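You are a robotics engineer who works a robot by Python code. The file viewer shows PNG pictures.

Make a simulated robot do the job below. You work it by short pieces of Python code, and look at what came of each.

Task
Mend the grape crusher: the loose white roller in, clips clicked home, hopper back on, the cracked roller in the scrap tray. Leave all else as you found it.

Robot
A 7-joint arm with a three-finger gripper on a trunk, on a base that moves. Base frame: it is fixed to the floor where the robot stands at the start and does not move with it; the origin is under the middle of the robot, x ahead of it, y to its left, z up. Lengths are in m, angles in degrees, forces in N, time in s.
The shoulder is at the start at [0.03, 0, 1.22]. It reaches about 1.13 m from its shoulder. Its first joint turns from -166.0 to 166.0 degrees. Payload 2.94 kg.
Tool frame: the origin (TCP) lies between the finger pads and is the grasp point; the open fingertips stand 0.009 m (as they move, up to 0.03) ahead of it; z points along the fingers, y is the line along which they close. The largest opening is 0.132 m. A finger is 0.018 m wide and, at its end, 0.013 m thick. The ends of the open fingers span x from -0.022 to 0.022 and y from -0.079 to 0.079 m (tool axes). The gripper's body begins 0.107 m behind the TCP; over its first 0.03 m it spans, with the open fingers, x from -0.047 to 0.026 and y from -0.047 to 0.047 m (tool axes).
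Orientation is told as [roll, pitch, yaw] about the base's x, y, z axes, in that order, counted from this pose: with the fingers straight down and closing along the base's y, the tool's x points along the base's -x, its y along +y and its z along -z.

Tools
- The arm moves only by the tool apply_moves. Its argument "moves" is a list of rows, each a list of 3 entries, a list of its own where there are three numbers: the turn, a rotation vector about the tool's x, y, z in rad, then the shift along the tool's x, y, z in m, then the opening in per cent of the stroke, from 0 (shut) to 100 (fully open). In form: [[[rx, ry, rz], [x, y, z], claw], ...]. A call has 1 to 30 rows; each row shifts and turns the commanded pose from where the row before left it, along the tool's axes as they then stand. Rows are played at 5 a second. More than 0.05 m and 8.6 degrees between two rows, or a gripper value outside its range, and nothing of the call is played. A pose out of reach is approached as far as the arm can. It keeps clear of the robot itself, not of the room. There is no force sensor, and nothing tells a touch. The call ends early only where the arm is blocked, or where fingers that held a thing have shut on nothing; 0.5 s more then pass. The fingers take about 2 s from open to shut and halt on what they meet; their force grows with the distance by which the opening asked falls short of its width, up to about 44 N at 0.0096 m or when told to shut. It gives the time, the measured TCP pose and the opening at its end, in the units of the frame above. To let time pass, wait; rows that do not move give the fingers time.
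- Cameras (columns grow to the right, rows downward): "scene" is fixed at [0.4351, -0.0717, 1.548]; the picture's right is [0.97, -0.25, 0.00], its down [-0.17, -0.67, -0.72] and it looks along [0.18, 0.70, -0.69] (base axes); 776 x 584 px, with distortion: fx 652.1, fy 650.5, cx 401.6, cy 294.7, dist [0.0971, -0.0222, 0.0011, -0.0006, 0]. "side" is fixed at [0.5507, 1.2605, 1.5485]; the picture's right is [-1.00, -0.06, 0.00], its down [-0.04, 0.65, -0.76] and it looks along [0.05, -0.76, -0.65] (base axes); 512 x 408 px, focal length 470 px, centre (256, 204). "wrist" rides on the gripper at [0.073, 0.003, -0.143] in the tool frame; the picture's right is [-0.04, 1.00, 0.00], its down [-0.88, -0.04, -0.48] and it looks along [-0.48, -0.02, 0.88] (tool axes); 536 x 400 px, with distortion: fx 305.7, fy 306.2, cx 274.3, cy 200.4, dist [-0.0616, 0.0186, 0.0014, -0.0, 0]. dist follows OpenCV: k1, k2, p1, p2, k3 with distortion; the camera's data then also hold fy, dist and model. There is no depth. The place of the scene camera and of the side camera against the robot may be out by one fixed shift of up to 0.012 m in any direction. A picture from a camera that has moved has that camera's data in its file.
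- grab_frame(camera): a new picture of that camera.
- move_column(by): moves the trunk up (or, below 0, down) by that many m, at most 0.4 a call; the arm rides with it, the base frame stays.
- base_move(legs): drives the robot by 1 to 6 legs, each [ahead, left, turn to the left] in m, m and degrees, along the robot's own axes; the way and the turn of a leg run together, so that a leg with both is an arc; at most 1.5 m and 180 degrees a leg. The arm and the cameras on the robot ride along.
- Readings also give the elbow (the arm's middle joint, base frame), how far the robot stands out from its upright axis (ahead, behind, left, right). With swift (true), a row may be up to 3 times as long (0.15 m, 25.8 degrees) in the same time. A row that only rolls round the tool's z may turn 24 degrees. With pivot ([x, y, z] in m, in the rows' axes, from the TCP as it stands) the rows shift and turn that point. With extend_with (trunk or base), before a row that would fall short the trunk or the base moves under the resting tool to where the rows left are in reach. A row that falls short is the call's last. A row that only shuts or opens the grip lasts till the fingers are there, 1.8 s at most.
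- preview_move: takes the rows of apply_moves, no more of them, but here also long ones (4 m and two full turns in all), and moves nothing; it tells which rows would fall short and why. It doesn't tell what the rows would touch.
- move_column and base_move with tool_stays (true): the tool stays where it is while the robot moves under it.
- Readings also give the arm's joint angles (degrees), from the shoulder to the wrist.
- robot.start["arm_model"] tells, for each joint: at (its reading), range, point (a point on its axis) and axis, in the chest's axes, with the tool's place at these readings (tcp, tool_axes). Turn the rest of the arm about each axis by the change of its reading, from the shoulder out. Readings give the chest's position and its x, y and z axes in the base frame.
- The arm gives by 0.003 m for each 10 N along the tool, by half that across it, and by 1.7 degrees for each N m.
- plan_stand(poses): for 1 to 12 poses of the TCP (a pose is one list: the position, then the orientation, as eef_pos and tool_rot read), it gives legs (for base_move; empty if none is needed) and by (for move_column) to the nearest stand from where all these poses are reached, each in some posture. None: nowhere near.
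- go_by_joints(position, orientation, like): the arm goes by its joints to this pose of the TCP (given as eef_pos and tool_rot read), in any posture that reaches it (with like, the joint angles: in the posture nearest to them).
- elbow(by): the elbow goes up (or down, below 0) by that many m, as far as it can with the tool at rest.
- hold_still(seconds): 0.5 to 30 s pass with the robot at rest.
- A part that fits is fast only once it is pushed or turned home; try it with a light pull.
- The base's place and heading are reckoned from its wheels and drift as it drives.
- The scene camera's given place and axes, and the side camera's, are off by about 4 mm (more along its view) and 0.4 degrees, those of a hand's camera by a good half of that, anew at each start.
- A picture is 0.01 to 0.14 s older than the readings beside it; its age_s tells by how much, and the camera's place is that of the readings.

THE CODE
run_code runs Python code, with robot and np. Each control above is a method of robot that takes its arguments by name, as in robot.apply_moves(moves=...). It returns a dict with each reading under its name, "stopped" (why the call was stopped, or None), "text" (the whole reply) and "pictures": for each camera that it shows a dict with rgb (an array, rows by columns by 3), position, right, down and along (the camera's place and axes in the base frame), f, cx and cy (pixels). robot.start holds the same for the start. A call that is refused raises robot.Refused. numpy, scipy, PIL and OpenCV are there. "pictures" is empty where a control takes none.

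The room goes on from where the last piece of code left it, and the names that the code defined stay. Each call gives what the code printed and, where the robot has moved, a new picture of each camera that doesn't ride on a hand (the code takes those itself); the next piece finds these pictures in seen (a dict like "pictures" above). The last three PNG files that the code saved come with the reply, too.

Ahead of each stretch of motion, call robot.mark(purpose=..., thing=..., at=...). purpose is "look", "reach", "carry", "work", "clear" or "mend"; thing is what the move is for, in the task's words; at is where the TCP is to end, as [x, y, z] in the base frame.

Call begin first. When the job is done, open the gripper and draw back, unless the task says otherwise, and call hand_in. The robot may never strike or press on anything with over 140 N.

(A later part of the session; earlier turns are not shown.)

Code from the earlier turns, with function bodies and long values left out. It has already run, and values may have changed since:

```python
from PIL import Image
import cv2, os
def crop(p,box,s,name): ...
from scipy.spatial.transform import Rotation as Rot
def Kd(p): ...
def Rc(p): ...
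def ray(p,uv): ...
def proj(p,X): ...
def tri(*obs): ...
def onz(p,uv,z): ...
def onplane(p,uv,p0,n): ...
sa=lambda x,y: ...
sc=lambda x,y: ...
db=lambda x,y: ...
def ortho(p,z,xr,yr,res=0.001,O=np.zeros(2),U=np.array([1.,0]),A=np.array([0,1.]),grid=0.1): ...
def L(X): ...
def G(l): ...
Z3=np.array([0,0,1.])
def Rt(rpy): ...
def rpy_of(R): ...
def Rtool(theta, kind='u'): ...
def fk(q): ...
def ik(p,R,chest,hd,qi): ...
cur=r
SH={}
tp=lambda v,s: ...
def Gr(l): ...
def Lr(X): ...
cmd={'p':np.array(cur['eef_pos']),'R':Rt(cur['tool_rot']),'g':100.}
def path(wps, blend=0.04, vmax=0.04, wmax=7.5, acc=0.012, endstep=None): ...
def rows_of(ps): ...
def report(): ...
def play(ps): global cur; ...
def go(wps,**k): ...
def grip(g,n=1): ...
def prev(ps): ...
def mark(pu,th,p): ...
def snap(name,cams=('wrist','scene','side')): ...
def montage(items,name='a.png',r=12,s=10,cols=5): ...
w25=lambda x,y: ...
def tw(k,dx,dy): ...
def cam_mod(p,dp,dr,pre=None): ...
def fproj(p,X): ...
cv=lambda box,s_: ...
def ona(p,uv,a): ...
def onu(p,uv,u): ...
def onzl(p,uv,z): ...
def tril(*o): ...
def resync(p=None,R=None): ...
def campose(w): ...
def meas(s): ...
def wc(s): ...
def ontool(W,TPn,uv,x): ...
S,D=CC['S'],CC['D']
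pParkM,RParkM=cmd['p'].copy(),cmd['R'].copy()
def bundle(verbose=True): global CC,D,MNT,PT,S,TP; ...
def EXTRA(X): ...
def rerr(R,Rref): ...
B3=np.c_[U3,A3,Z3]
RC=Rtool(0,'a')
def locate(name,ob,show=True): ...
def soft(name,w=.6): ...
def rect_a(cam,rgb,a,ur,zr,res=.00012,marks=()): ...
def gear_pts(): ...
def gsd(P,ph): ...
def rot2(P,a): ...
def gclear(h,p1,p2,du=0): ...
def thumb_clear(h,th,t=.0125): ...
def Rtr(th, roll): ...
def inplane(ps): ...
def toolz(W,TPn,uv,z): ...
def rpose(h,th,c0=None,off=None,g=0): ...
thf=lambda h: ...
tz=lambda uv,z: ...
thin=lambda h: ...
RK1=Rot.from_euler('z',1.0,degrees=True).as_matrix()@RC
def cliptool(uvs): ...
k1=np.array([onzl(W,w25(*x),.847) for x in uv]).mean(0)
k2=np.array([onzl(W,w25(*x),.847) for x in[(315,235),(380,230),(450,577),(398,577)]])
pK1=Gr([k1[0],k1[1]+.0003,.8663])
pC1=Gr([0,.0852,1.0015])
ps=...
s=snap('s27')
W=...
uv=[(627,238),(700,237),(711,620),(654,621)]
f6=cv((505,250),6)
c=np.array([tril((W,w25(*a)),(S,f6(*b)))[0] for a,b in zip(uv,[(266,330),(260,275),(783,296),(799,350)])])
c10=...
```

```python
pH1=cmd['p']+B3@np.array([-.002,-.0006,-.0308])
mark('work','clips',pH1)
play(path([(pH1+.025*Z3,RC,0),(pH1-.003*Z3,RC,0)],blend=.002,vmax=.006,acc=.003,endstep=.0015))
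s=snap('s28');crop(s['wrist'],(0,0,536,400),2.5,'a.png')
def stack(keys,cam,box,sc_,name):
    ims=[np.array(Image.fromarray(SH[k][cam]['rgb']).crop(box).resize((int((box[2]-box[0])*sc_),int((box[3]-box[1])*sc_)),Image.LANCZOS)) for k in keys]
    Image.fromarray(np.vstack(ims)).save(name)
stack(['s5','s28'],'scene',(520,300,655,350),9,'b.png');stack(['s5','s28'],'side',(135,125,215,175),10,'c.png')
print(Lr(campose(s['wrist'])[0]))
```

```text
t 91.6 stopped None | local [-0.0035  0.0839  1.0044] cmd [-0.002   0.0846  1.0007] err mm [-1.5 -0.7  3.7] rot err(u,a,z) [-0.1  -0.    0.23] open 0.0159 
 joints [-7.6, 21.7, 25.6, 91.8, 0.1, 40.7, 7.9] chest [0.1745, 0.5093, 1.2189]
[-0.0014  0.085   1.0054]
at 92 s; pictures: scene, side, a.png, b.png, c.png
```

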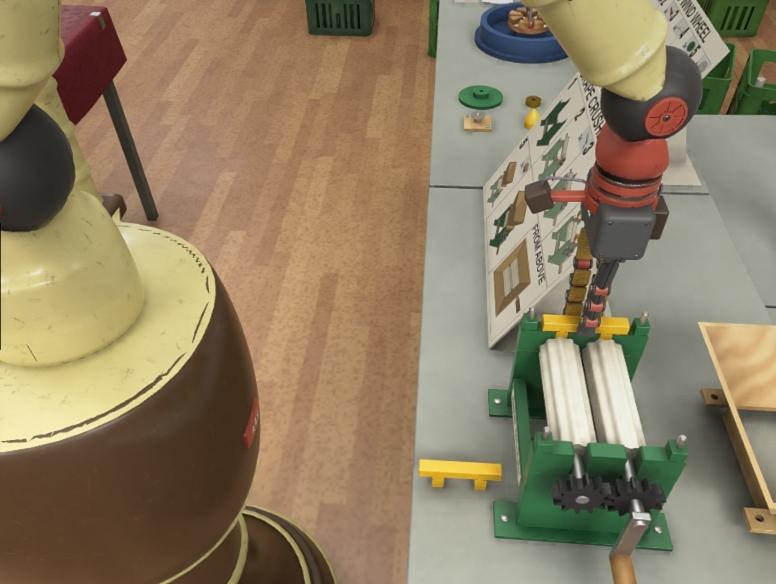

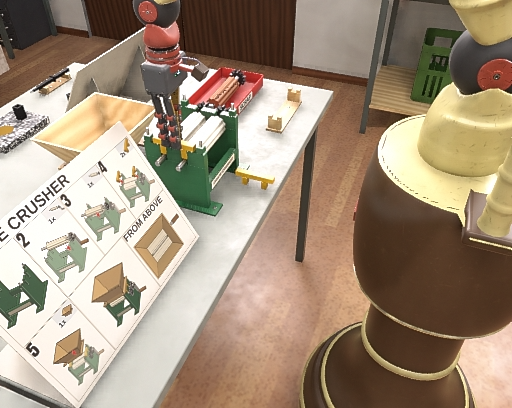

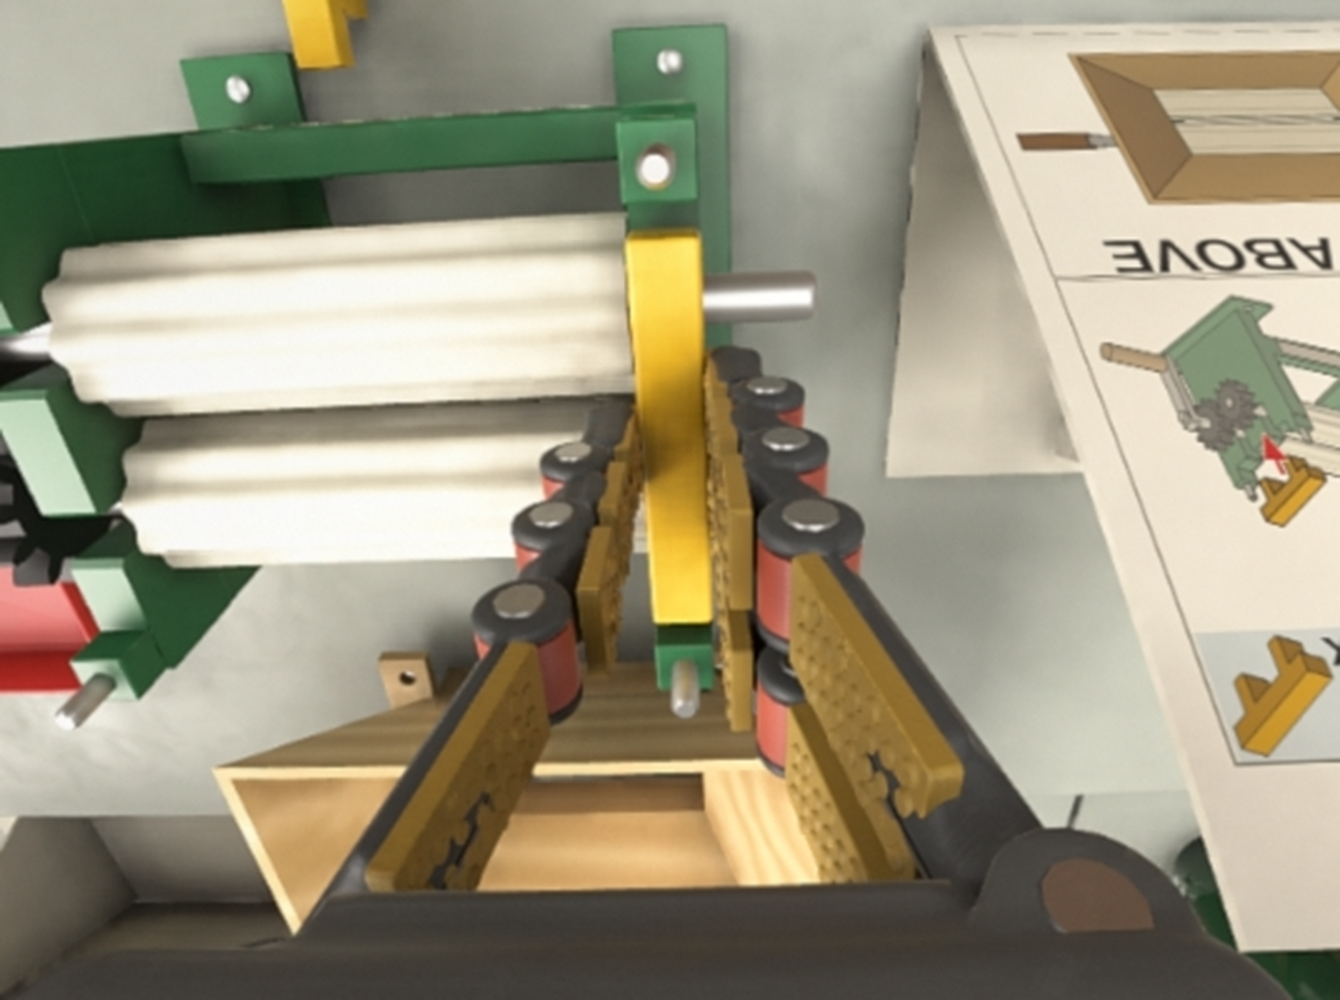

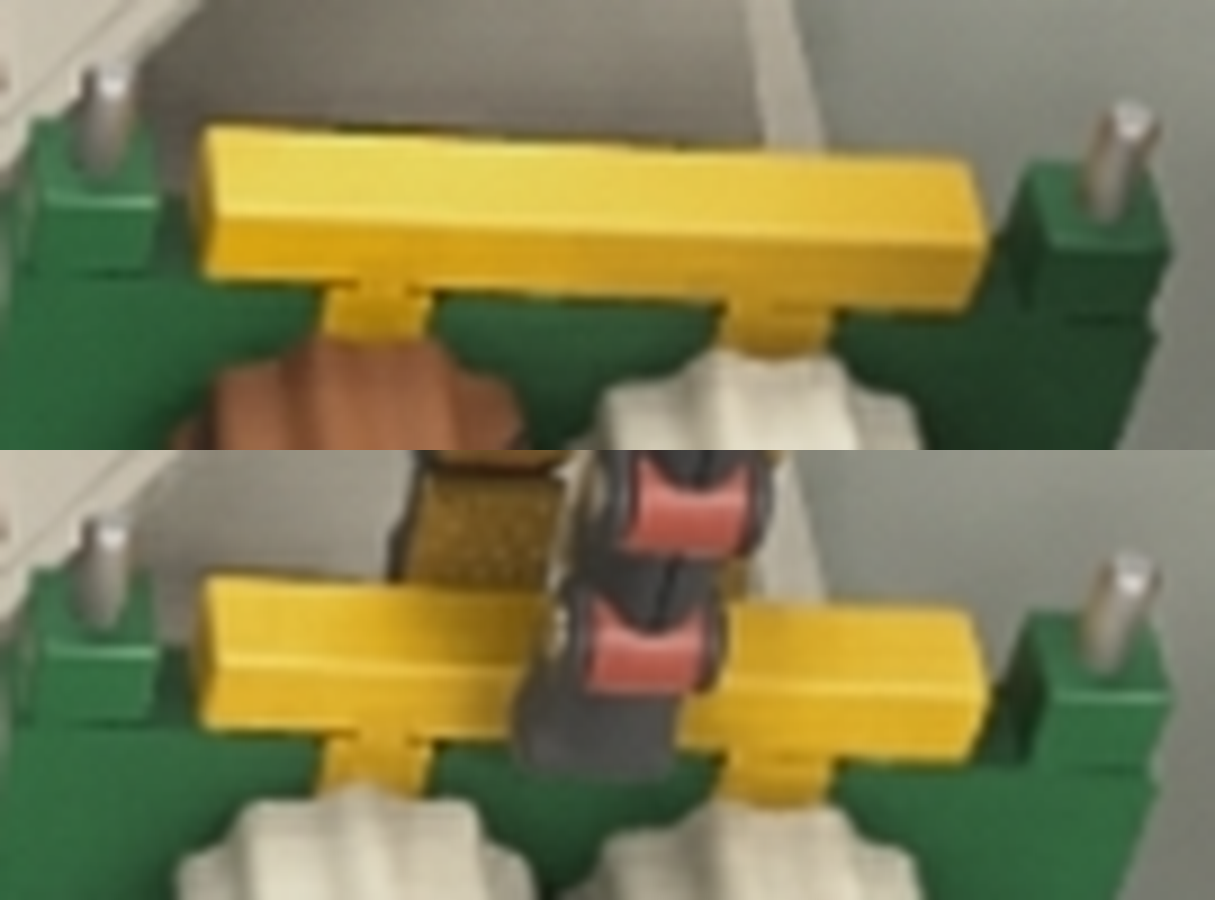

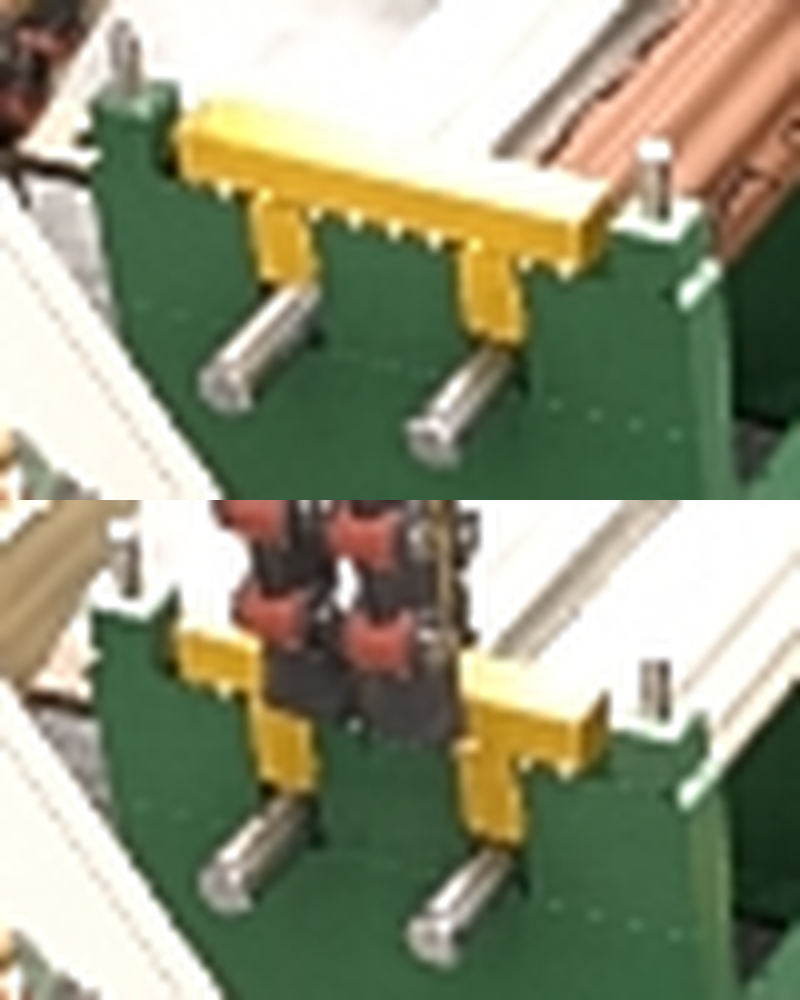

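```python
def shift(k1,k2,cam,box):
    def g(k):
        a=SH[k][cam]['rgb'][box[1]:box[3],box[0]:box[2]].astype('f4');return a.mean(2)
    M=np.eye(2,3,dtype='f4');cc,M=cv2.findTransformECC(g(k1),g(k2),M,cv2.MOTION_TRANSLATION,(3,100,1e-6),None,3);return M[:,2].round(2),round(cc,3)
play([(pH1-d*Z3,RC,0) for d in(.005,.007,.007)])
s=snap('s29');print(Lr(campose(s['wrist'])[0]))
play([(pH1+d*Z3,RC,0) for d in(-.004,-.001,.001,.002)])
s=snap('s30');print(Lr(campose(s['wrist'])[0]))
for k in('s29','s30'):
    print(k,'scene clip',shift('s28',k,'scene',(540,310,562,335)),shift('s28',k,'scene',(606,313,631,338)),'wrist pinC',shift('s28',k,'wrist',(15,255,70,298)),'card',shift('s28',k,'wrist',(485,250,535,305)),'clip in hand',shift('s28',k,'wrist',(264,240,283,256)))
stack(['s5','s29','s30'],'scene',(520,300,655,350),8,'b.png')
```

```text
t 92.3 stopped None | local [-0.0035  0.0839  1.0044] cmd [-0.002   0.0846  0.9967] err mm [-1.5 -0.7  7.7] rot err(u,a,z) [-0.1  -0.    0.23] open 0.0159 
 joints [-7.6, 22.1, 25.5, 91.4, 0.1, 40.9, 7.8] chest [0.1724, 0.5099, 1.2182]
[-0.0014  0.085   1.0054]
t 93.2 stopped None | local [-0.0035  0.0839  1.0044] cmd [-0.002   0.0846  1.0057] err mm [-1.5 -0.7 -1.3] rot err(u,a,z) [-0.1  -0.    0.23] open 0.0159 
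 joints [-7.5, 21.6, 25.6, 91.9, 0.2, 40.8, 7.7] chest [0.1755, 0.51, 1.2195]
[-0.0014  0.085   1.0054]
s29 scene clip (array([0.01, 0.01], dtype=float32), 0.999) (array([-0.01,  0.04], dtype=float32), 0.999) wrist pinC (array([-0.04,  0.03], dtype=float32), 1.0) card (array([0.05, 0.04], dtype=float32), 0.999) clip in hand (array([-0.03,  0.02], dtype=float32), 1.0)
s30 scene clip (array([ 0.01, -0.01], dtype=float32), 0.999) (array([-0.02,  0.05], dtype=float32), 0.999) wrist pinC (array([-0.18,  0.18], dtype=float32), 0.994) card (array([ 0.17, -0.16], dtype=float32), 0.99) clip in hand (array([-0.03,  0.01], dtype=float32), 1.0)
at 93 s; pictures: scene, side, b.png
```

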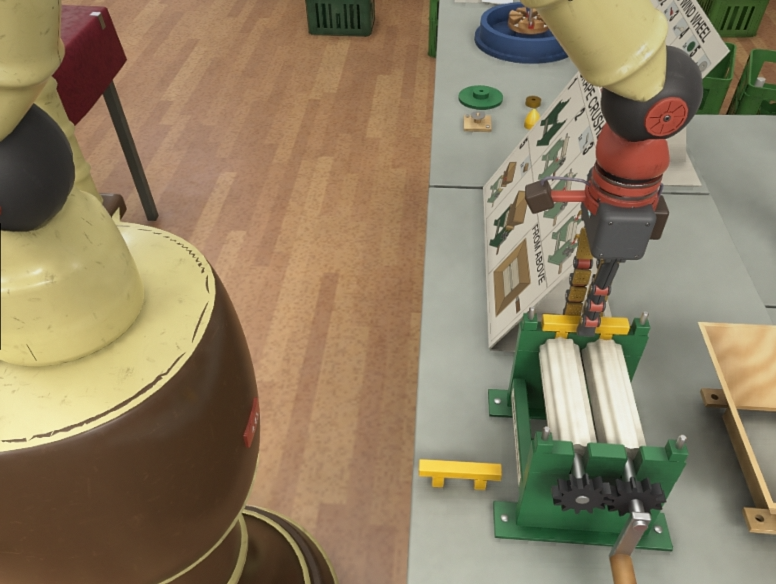

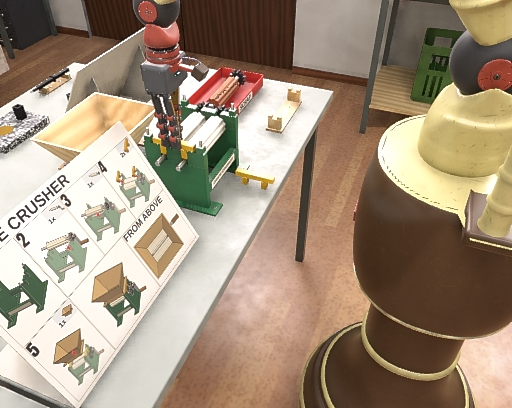

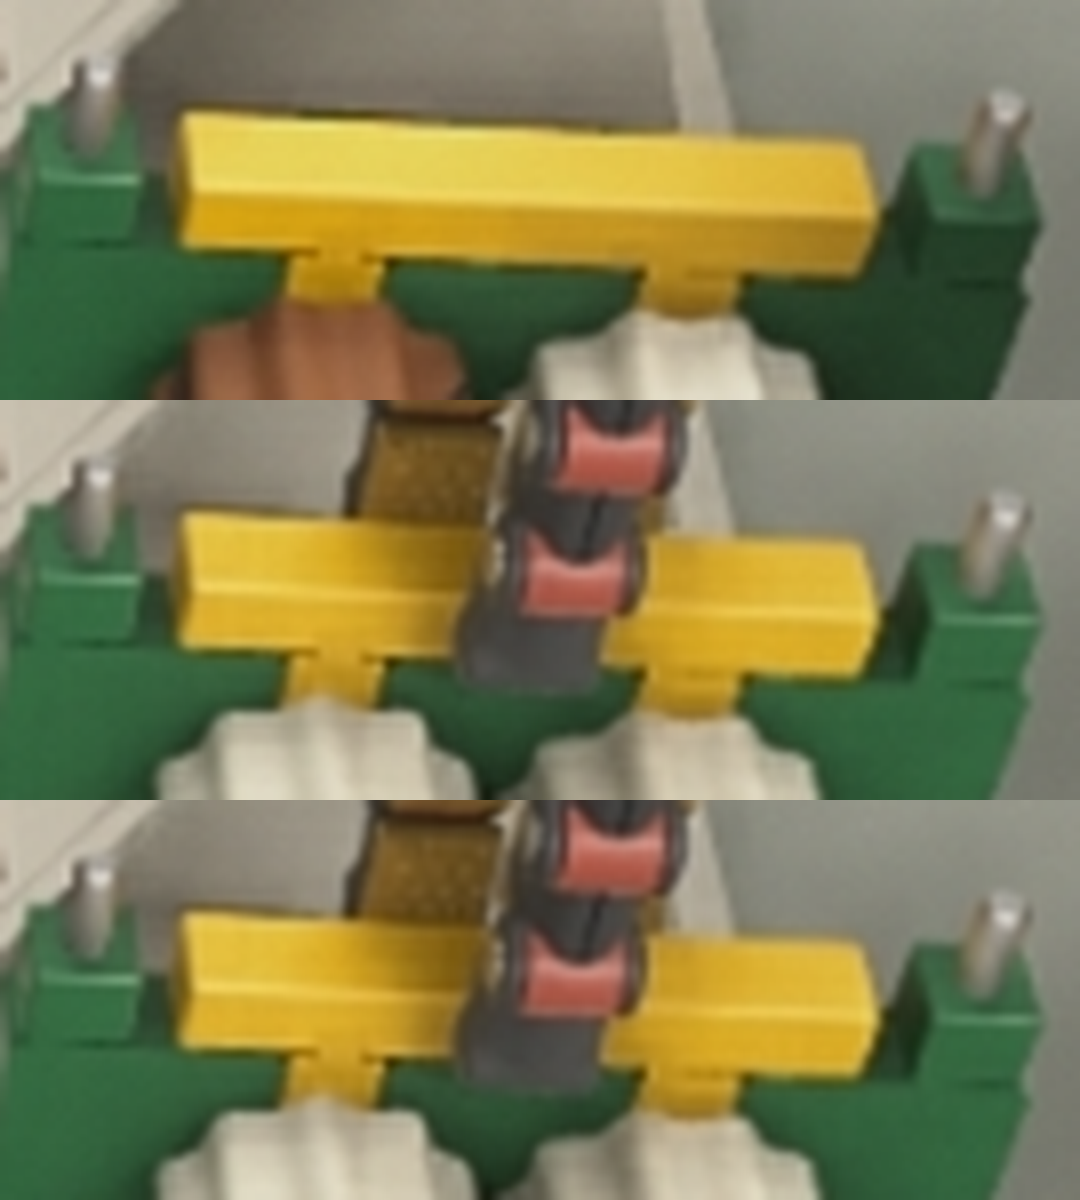

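```python
play([(pH1+.0035*Z3,RC,0)])
s=snap('s31');print(Lr(campose(s['wrist'])[0]))
for k in('s31',):
    print(k,'scene clip',shift('s28',k,'scene',(540,310,562,335)),shift('s28',k,'scene',(606,313,631,338)),'wrist pinC',shift('s28',k,'wrist',(15,255,70,298)),'card',shift('s28',k,'wrist',(485,250,535,305)),'clip in hand',shift('s28',k,'wrist',(264,240,283,256)))
```

```text
t 93.5 stopped None | local [-0.0035  0.0839  1.0044] cmd [-0.002   0.0846  1.0072] err mm [-1.5 -0.7 -2.8] rot err(u,a,z) [-0.1  -0.    0.23] open 0.0159 
 joints [-7.5, 21.5, 25.6, 92.0, 0.2, 40.7, 7.7] chest [0.1771, 0.51, 1.2195]
[-0.0014  0.085   1.0054]
s31 scene clip (array([ 0.02, -0.02], dtype=float32), 0.999) (array([-0.02,  0.04], dtype=float32), 0.999) wrist pinC (array([-0.16,  0.19], dtype=float32), 0.995) card (array([ 0.15, -0.15], dtype=float32), 0.992) clip in hand (array([-0.09,  0.02], dtype=float32), 0.999)
at 94 s; pictures: scene, side
```

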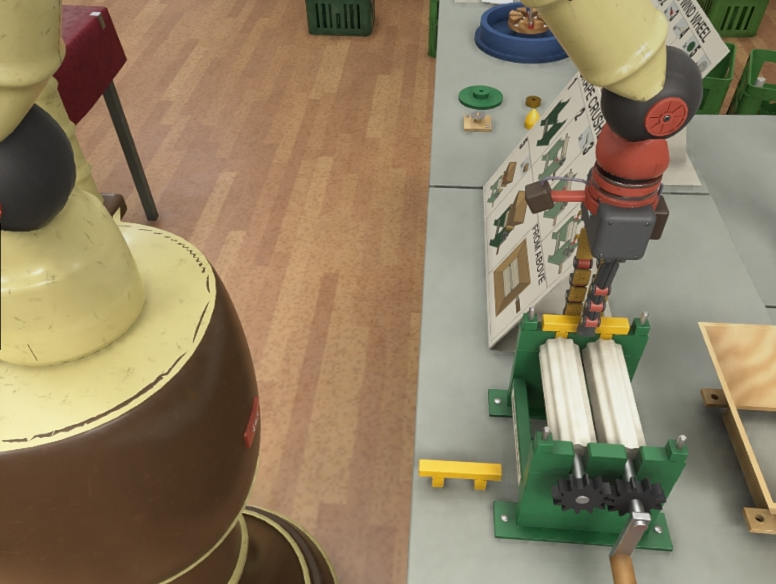

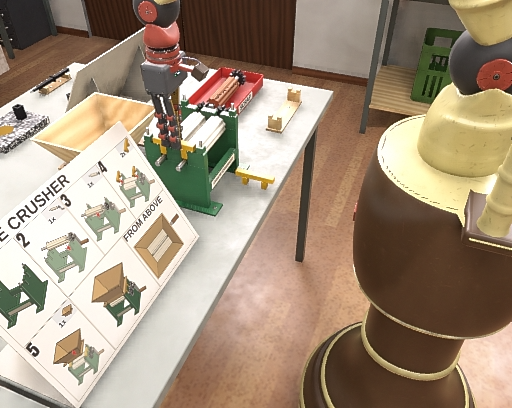

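```python
mark('clear','clips',pH1+.06*Z3)
play([(pH1+.0008*Z3,RC,0),(pH1+.0008*Z3,RC,26)])
pK2=Gr([-.1422,-.0382,.864])
mark('reach','clips',pK2)
ps=path([(pH1+.058*Z3,RC,26),(Gr([-.138,-.036,1.06]),RC,26),(pK2+.022*Z3,RC,26)],blend=[.025,.07],vmax=.035,acc=.01,endstep=.007)
prev(ps);play(ps)
s=snap('s32');crop(s['wrist'],(0,0,536,400),2.5,'a.png');stack(['s5','s32'],'scene',(520,300,655,350),8,'b.png')
```

```text
t 94.4 stopped None | local [-0.0027  0.0842  1.0056] cmd [-0.002   0.0846  1.0045] err mm [-0.7 -0.4  1.1] rot err(u,a,z) [-0.1   0.1   0.23] open 0.0343 
 joints [-7.6, 21.6, 25.6, 91.8, 0.1, 40.8, 7.9] chest [0.1761, 0.51, 1.2186]
16 every row is in reach
t 97.9 stopped None | local [-0.1428 -0.039   0.8858] cmd [-0.1422 -0.0382  0.886 ] err mm [-0.6 -0.8 -0.2] rot err(u,a,z) [-0.1   0.1   0.23] open 0.0343 
 joints [5.9, 16.2, 39.5, 106.9, 0.1, 17.4, -5.6] chest [0.1747, 0.5068, 1.2194]
at 98 s; pictures: scene, side, a.png, b.png
```

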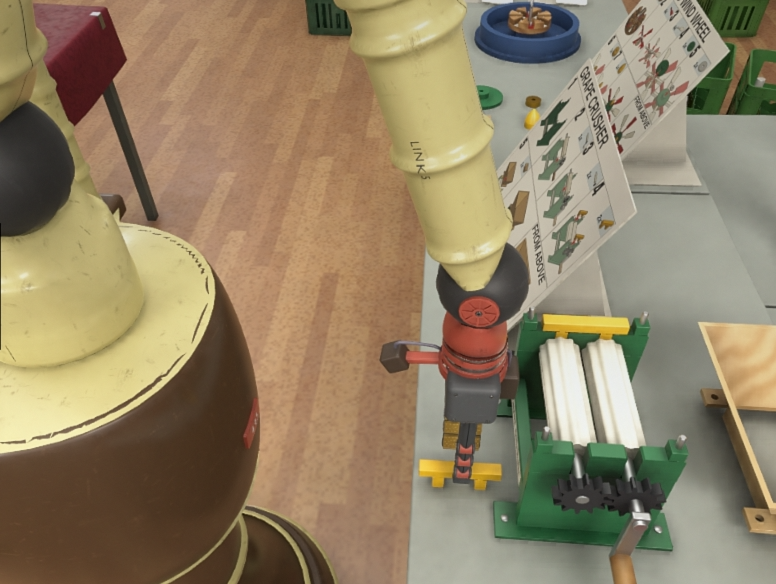

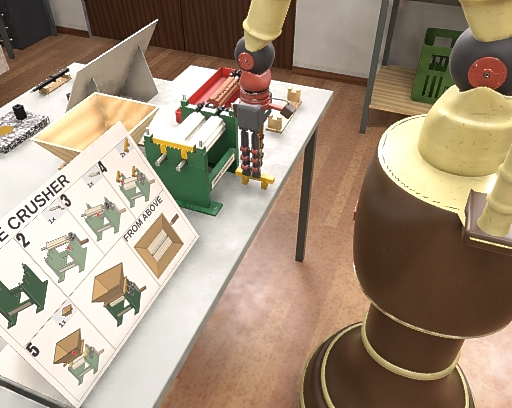

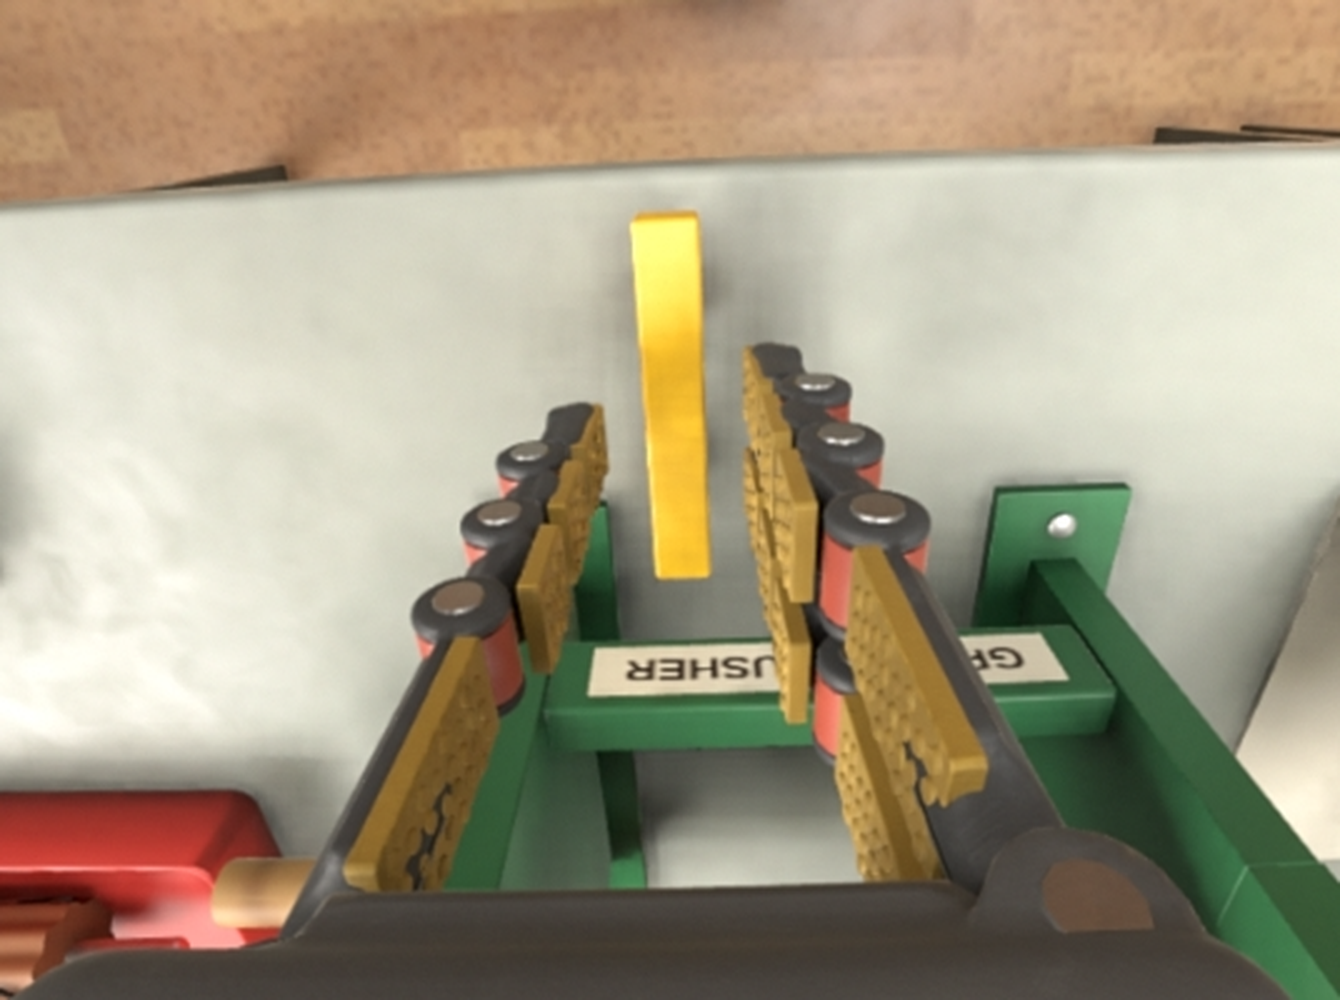

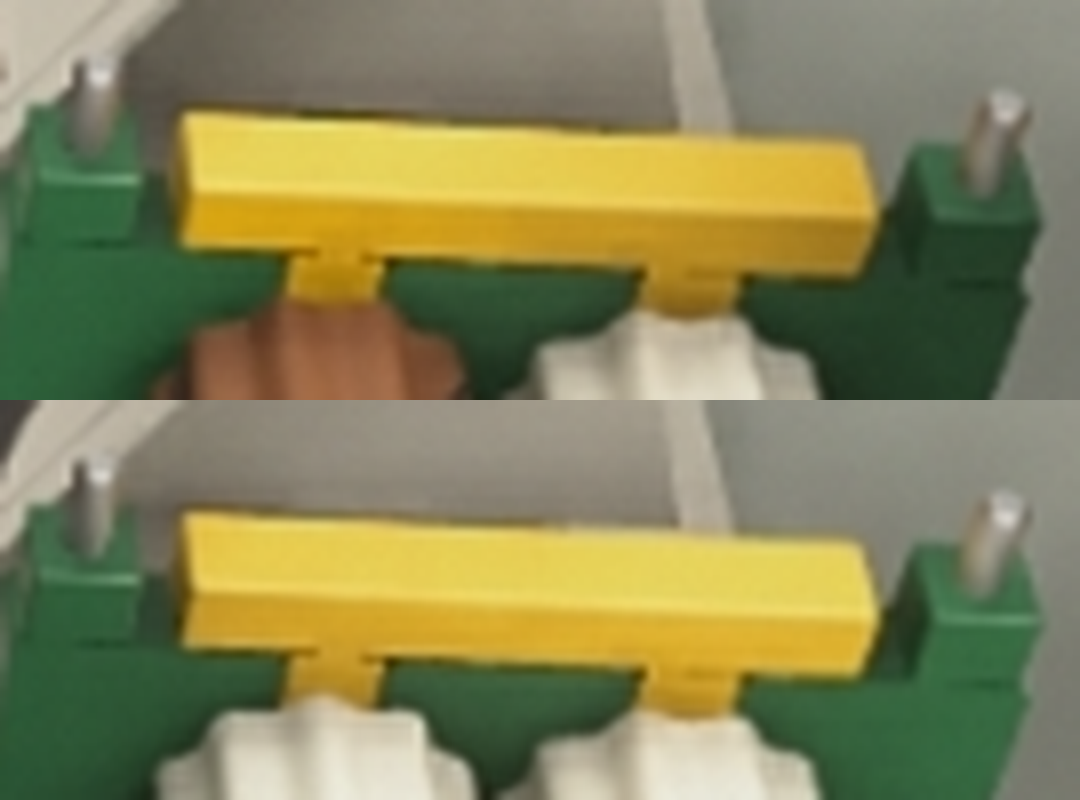

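```python
c,yw=cliptool([(630,220),(698,219),(709,576),(657,577)]);print(c,yw)
pK2=cmd['p']+cmd['R']@(c-np.array([0,-.0004,.0205]));print(Lr(pK2))
mark('reach','clips',pK2)
play(path([(pK2,RC,22)],vmax=.01,acc=.006,endstep=.004)+[(pK2,RC,0)])
assert .014<cur['opening']<.018
pC2=Gr([0,-.0848,1.0025])
mark('carry','clips',pC2)
ps=path([(Gr([-.142,-.04,1.068]),RC,0),(Gr([-.008,-.06,1.068]),RC,0),(pC2+.05*Z3,RC,0),(pC2+.033*Z3,RC,0)],blend=[.06,.02,.01],vmax=.035,acc=.01,endstep=.005)
prev(ps);play(ps)
s=snap('s33');crop(s['wrist'],(0,0,536,400),2.5,'a.png');crop(s['scene'],(505,370,695,520),6,'b.png')
```

```text
[-0.0009 -0.0005  0.0423] -0.006945142316725142
[-0.1413 -0.0383  0.8642]
t 100.1 stopped None | local [-0.1417 -0.0398  0.8642] cmd [-0.1413 -0.0383  0.8642] err mm [-0.4 -1.5 -0. ] rot err(u,a,z) [-0.1  -0.1   0.13] open 0.0161 
 joints [5.9, 18.5, 40.7, 105.5, 0.0, 15.0, -5.5] chest [0.1745, 0.5069, 1.2194]
16 every row is in reach
t 104.4 stopped None | local [ 0.0008 -0.0866  1.0366] cmd [ 0.     -0.0848  1.0355] err mm [ 0.8 -1.8  1.1] rot err(u,a,z) [-0.1  -0.1   0.13] open 0.0161 
 joints [9.1, 19.2, 25.3, 91.0, 0.0, 44.2, -8.7] chest [0.176, 0.5073, 1.2199]
at 104 s; pictures: scene, side, a.png, b.png
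```

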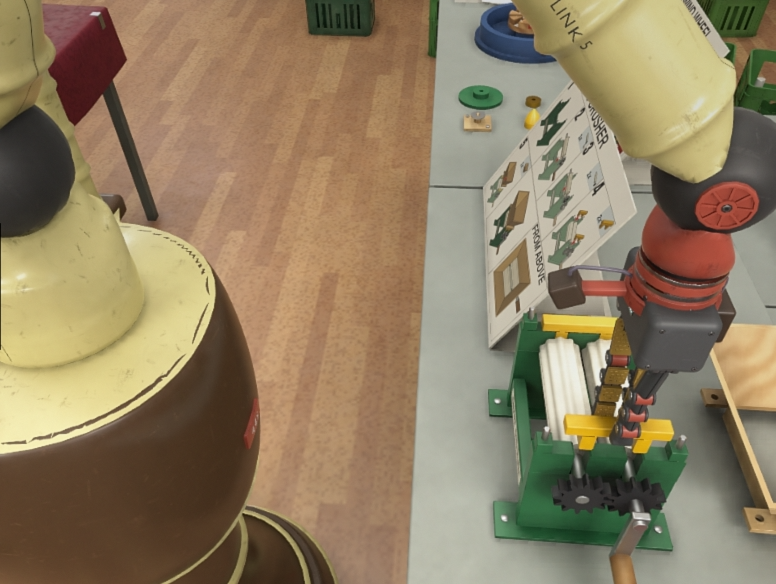

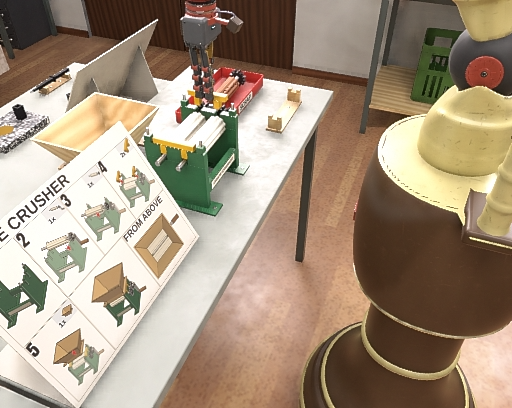

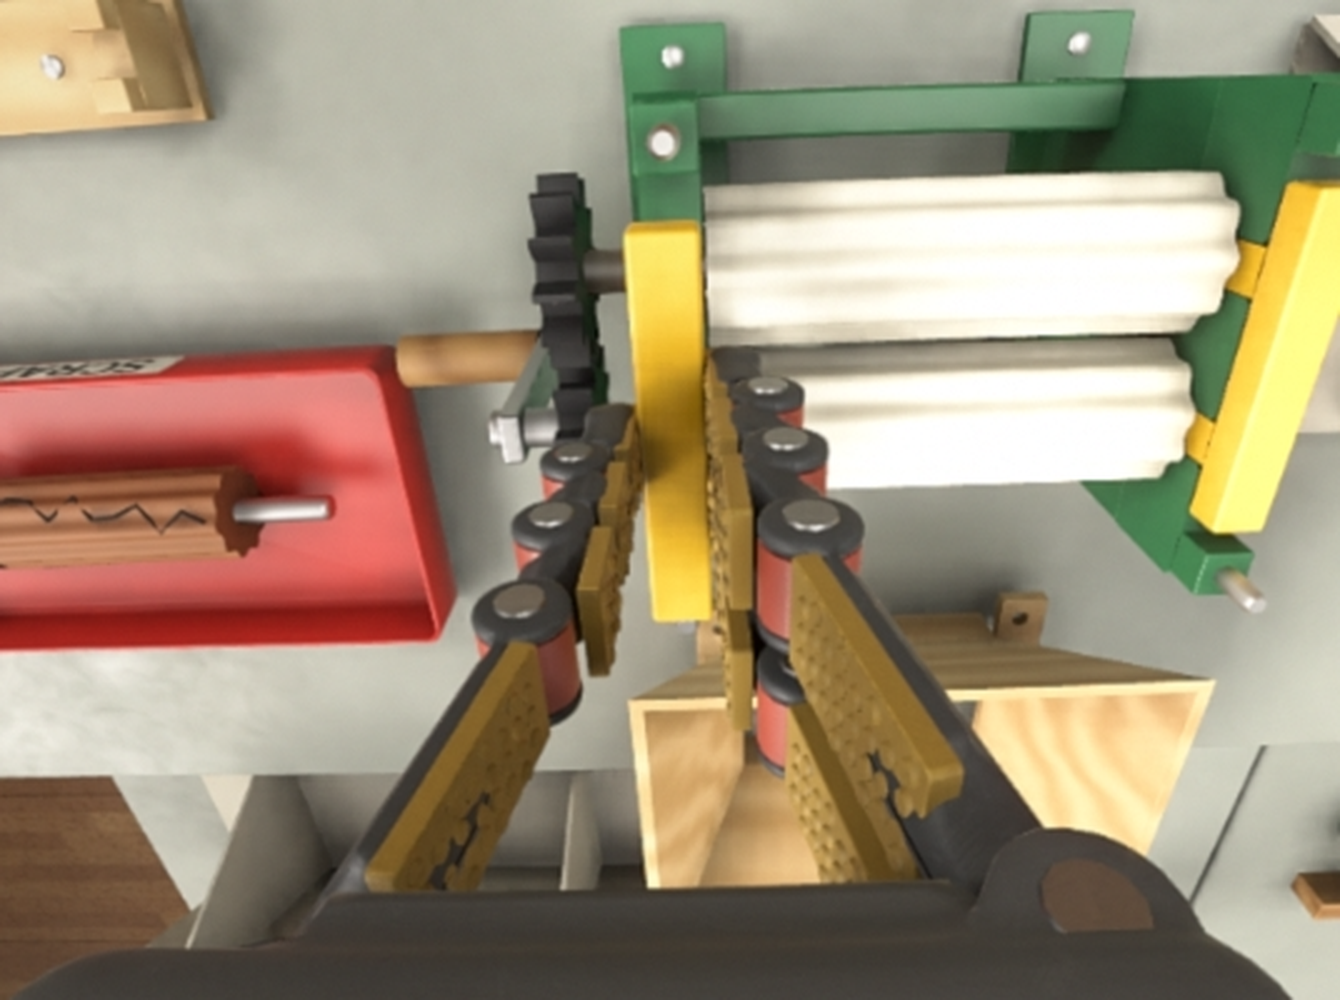

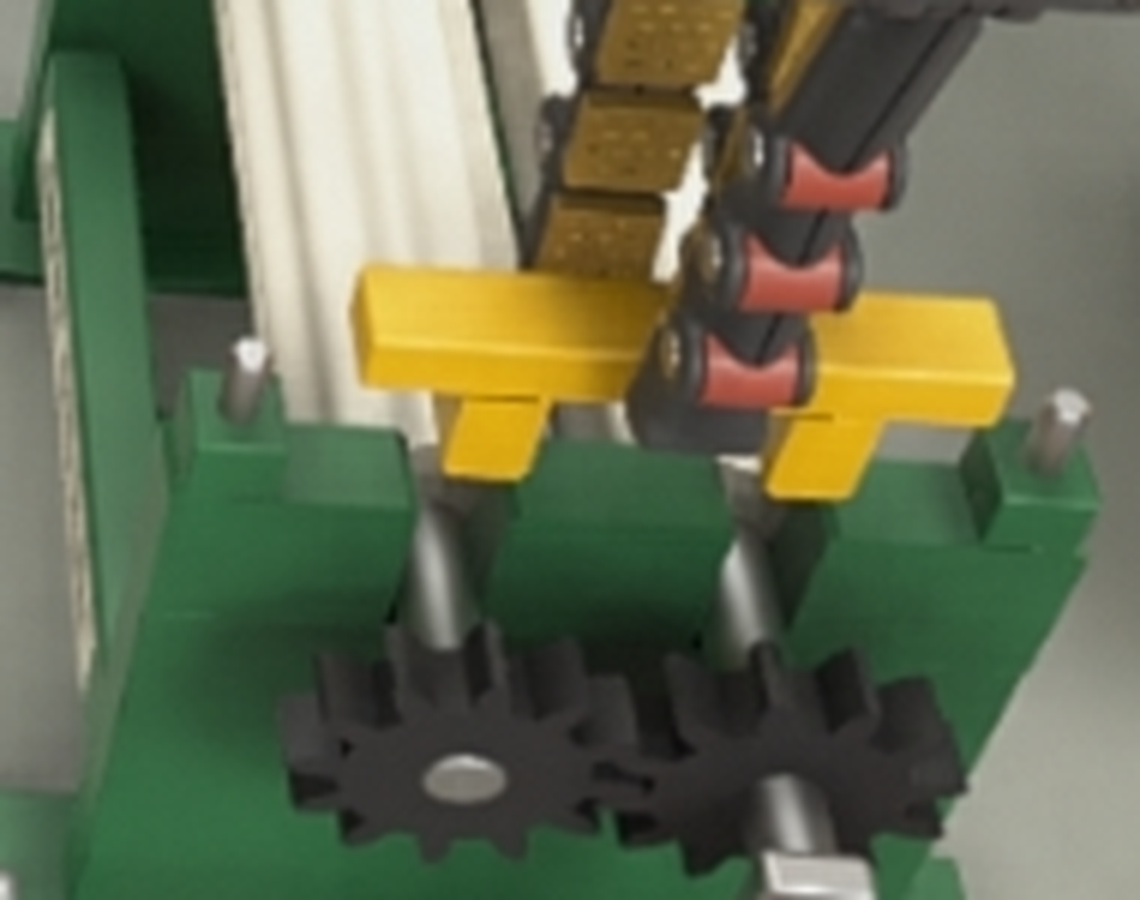

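```python
W=locate('s33',{'screw-y-x':w25(672,56),'screw+y-x':w25(1079,43),'foot3':w25(723,23),'foot+y-x corner':w25(1135,10),'foot-y-x corner':w25(620,28),'pinD':w25(663,143),'pinB':w25(1258,604)})
uv=[(624,231),(700,229),(711,617),(653,619)];print(cliptool(uv))
f6=cv((505,370),6)
c=np.array([tril((W,w25(*a)),(S,f6(*b)))[0] for a,b in zip(uv,[(375,347),(364,264),(993,300),(1017,383)])]);print(c,c.mean(0))
d=np.array([0.0001,-.0849,.9823])-c.mean(0);print(d);assert abs(d[:2]).max()<.003 and -.036<d[2]<-.03
pH2=cmd['p']+B3@d
mark('work','clips',pH2)
play(path([(pH2+.026*Z3,RC,0),(pH2-.007*Z3,RC,0)],blend=.002,vmax=.006,acc=.003,endstep=.001)+[(pH2-.007*Z3,RC,0)])
s=snap('s34');crop(s['wrist'],(0,0,536,400),2.5,'a.png');stack(['s5','s34'],'scene',(530,420,695,485),7,'b.png')
print(Lr(campose(s['wrist'])[0]))
```

```text
s33 tool [ 0.0008 -0.0849  1.0354] vs cmd mm [ 0.8 -0.1 -0.1] rot [-0.14  0.01 -0.02] res [ 0.2  0.4 -0.2 -0.3  0.4 -0.4 -0.5 -0.1 -0.  -0.2  0.3  0.  -0.4  0.3]
(array([-0.    , -0.0005,  0.0212]), np.float64(0.18515613222589564))
[[-0.0488 -0.0931  1.015 ]
 [-0.0487 -0.0774  1.0156]
 [ 0.0502 -0.0777  1.0157]
 [ 0.0503 -0.0932  1.0155]] [ 0.0007 -0.0854  1.0154]
[-0.0006  0.0005 -0.0331]
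t 106.7 stopped None | local [-0.0006 -0.0849  1.0032] cmd [-0.0006 -0.0843  0.9954] err mm [-0.  -0.6  7.8] rot err(u,a,z) [-0.1  -0.1   0.13] open 0.0161 
 joints [9.1, 21.7, 26.8, 90.3, -0.1, 40.9, -8.7] chest [0.1733, 0.5079, 1.2192]
[-0.0007 -0.0841  1.0034]
at 107 s; pictures: scene, side, a.png, b.png
```

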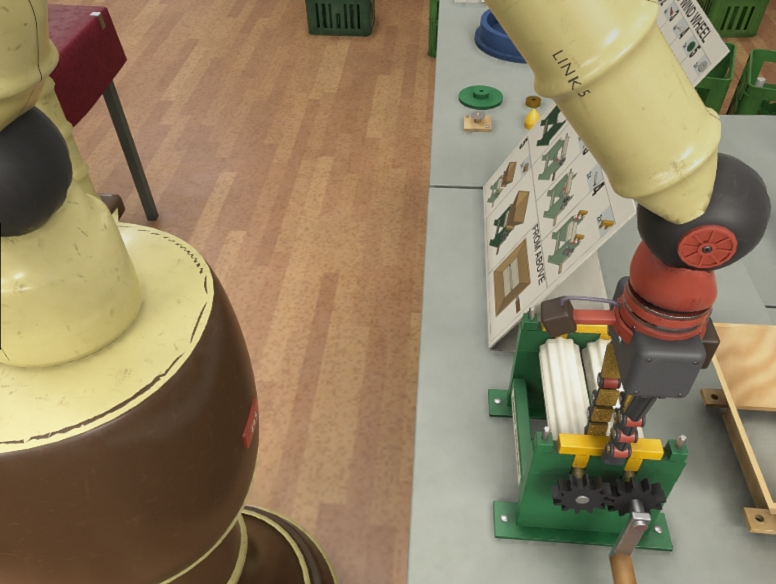

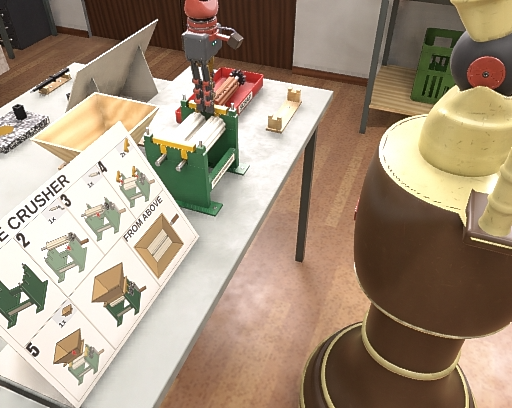

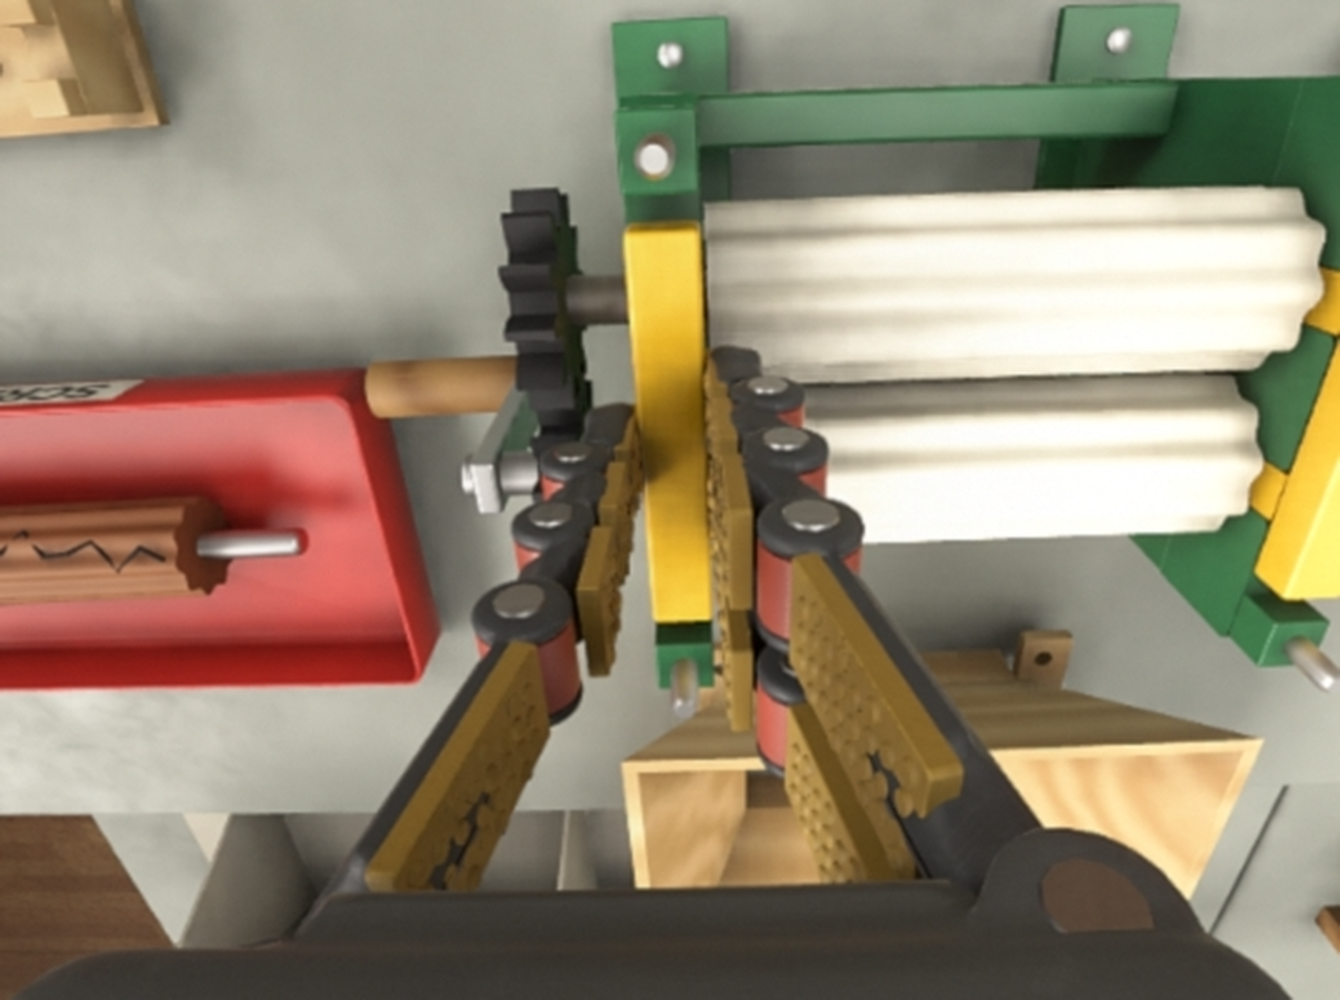

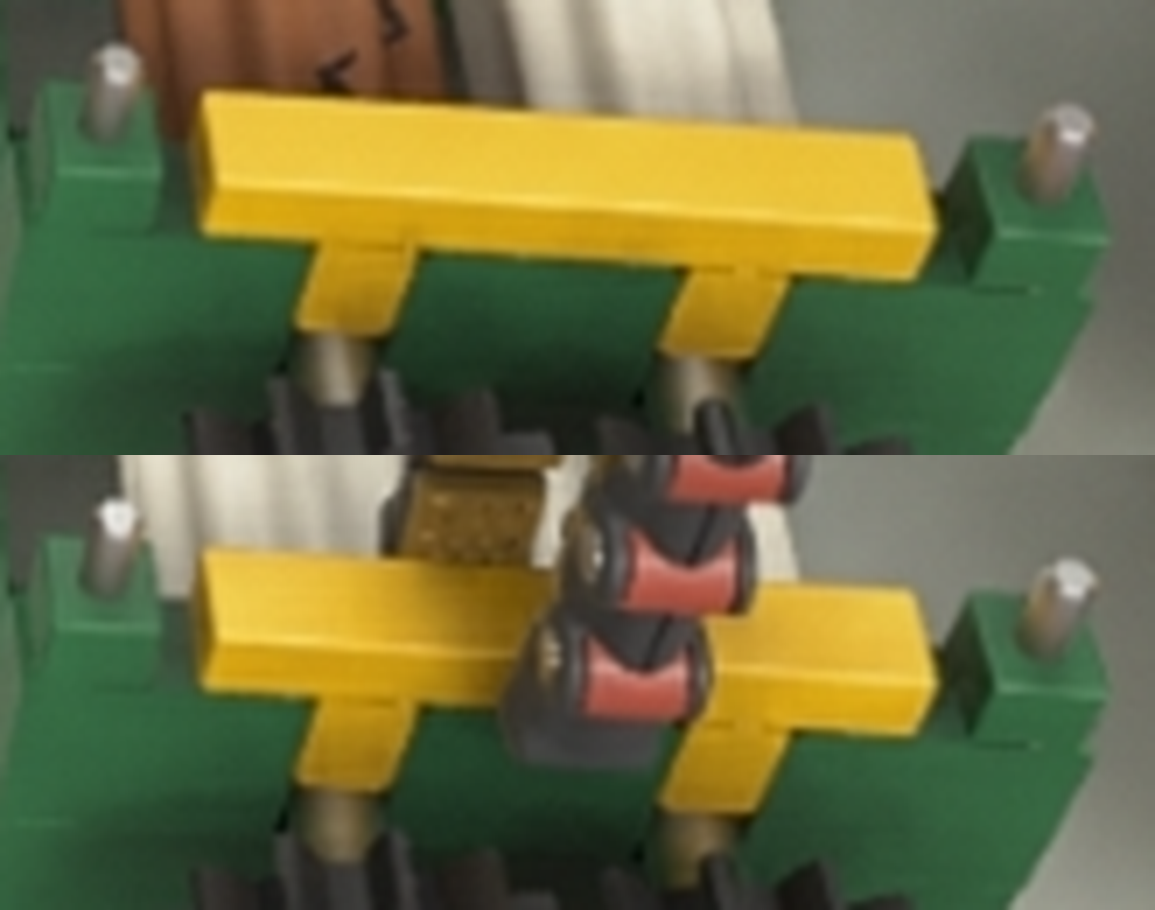

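```python
play([(pH2+d*Z3,RC,0) for d in(-.004,-.001,.001,.0024,.0033)])
s=snap('s35')
k='s35';print('scene clip',shift('s34',k,'scene',(555,430,580,458)),shift('s34',k,'scene',(640,435,668,463)),'wrist pinB',shift('s34',k,'wrist',(485,235,535,280)),'cradle',shift('s34',k,'wrist',(0,5,72,60)),'clip in hand',shift('s34',k,'wrist',(264,240,283,256)))
```

```text
t 107.8 stopped None | local [-0.0006 -0.0849  1.0032] cmd [-0.0006 -0.0843  1.0057] err mm [-0.  -0.6 -2.5] rot err(u,a,z) [-0.1  -0.1   0.13] open 0.0161 
 joints [9.1, 21.0, 27.0, 91.0, 0.0, 40.6, -8.7] chest [0.1769, 0.5066, 1.2194]
scene clip (array([-0.  , -0.02], dtype=float32), 1.0) (array([ 0.02, -0.02], dtype=float32), 1.0) wrist pinB (array([-0.04, -0.05], dtype=float32), 0.999) cradle (array([-0.08,  0.03], dtype=float32), 0.998) clip in hand (array([-0.02, -0.  ], dtype=float32), 1.0)
at 108 s; pictures: scene, side
```

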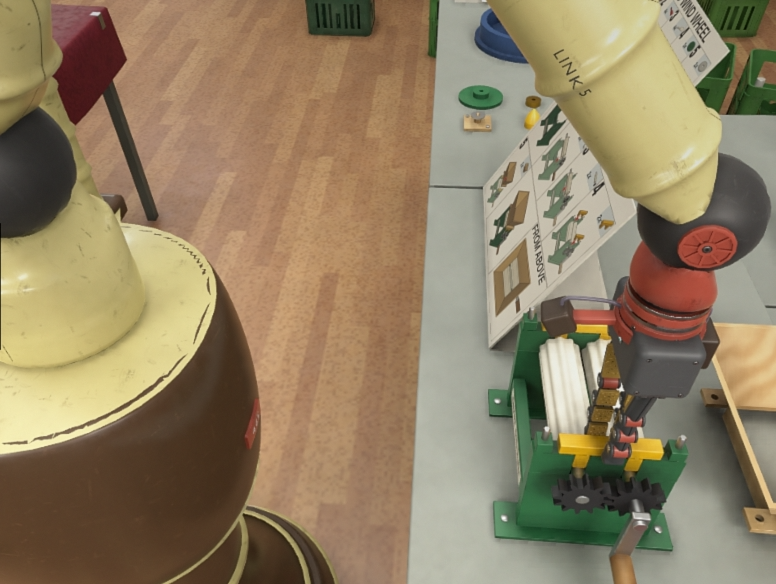

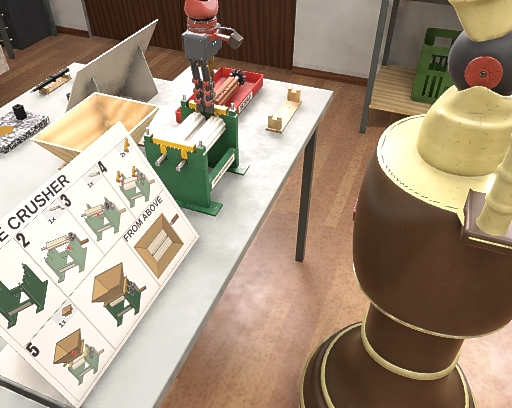

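```python
r1,e1=tril((CC['s12'],w25(629,742)),(CC['s9'],w25(205,773)),(CC['s27'],w25(247,714)),(CC['s33'],w25(629,702)))
r2,e2=tril((CC['s12'],w25(1251,718)),(CC['s33'],w25(1215,681)),(CC['s22'],w25(339,641)),(CC['s18'],w25(331,659)))
print(r1,e1,r2,e2)
yawH=-np.degrees(np.arctan2(r2[0]-r1[0],r2[1]-r1[1]));print(yawH)
RH=Rtool(29.4)
pG=Gr((r1+r2)/2+[.0028,0,0])+.033*RH[:,2];print(Lr(pG),Lr(pParkM))
mark('clear','clips',pH2+.06*Z3)
play([(pH2+.0006*Z3,RC,0),(pH2+.0006*Z3,RC,26)])
mark('reach','hopper',pG)
ps=path([(pH2+.055*Z3,RC,26),(Gr([.06,-.03,1.08]),Rtr(16,50),28),(pG-.125*RH[:,2],RH,30),(pG-.08*RH[:,2],RH,30)],blend=[.02,.06,.02],vmax=.038,acc=.012,endstep=.008)
prev(ps);play(ps)
s=snap('s36');crop(s['wrist'],(0,0,536,400),2.5,'a.png');stack(['s5','s36'],'scene',(530,420,695,485),7,'b.png')
```

```text
[ 0.1585 -0.1143  0.9311] [0.0002, 0.0004, 0.0006, 0.0007] [0.1584 0.1419 0.9306] [0.0003, 0.0003, 0.0005, 0.0003]
0.007745740535144865
[0.1774 0.0138 0.9021] [0.1758 0.014  0.9035]
t 108.7 stopped None | local [-0.0029 -0.0854  1.0035] cmd [-0.0006 -0.0843  1.003 ] err mm [-2.3 -1.   0.5] rot err(u,a,z) [-0.1  -0.    0.13] open 0.034 
 joints [9.1, 21.2, 26.9, 90.8, -0.1, 40.9, -8.6] chest [0.1745, 0.5072, 1.2188]
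19 every row is in reach
t 113.5 stopped None | local [0.1395 0.013  0.9719] cmd [0.1382 0.0138 0.9718] err mm [ 1.4 -0.8  0.1] rot err(u,a,z) [ 0.1   0.1  -0.37] open 0.0399 
 joints [-0.7, 24.9, 32.1, 87.3, -6.1, 6.1, -82.5] chest [0.1769, 0.508, 1.2192]
at 114 s; pictures: scene, side, a.png, b.png
```

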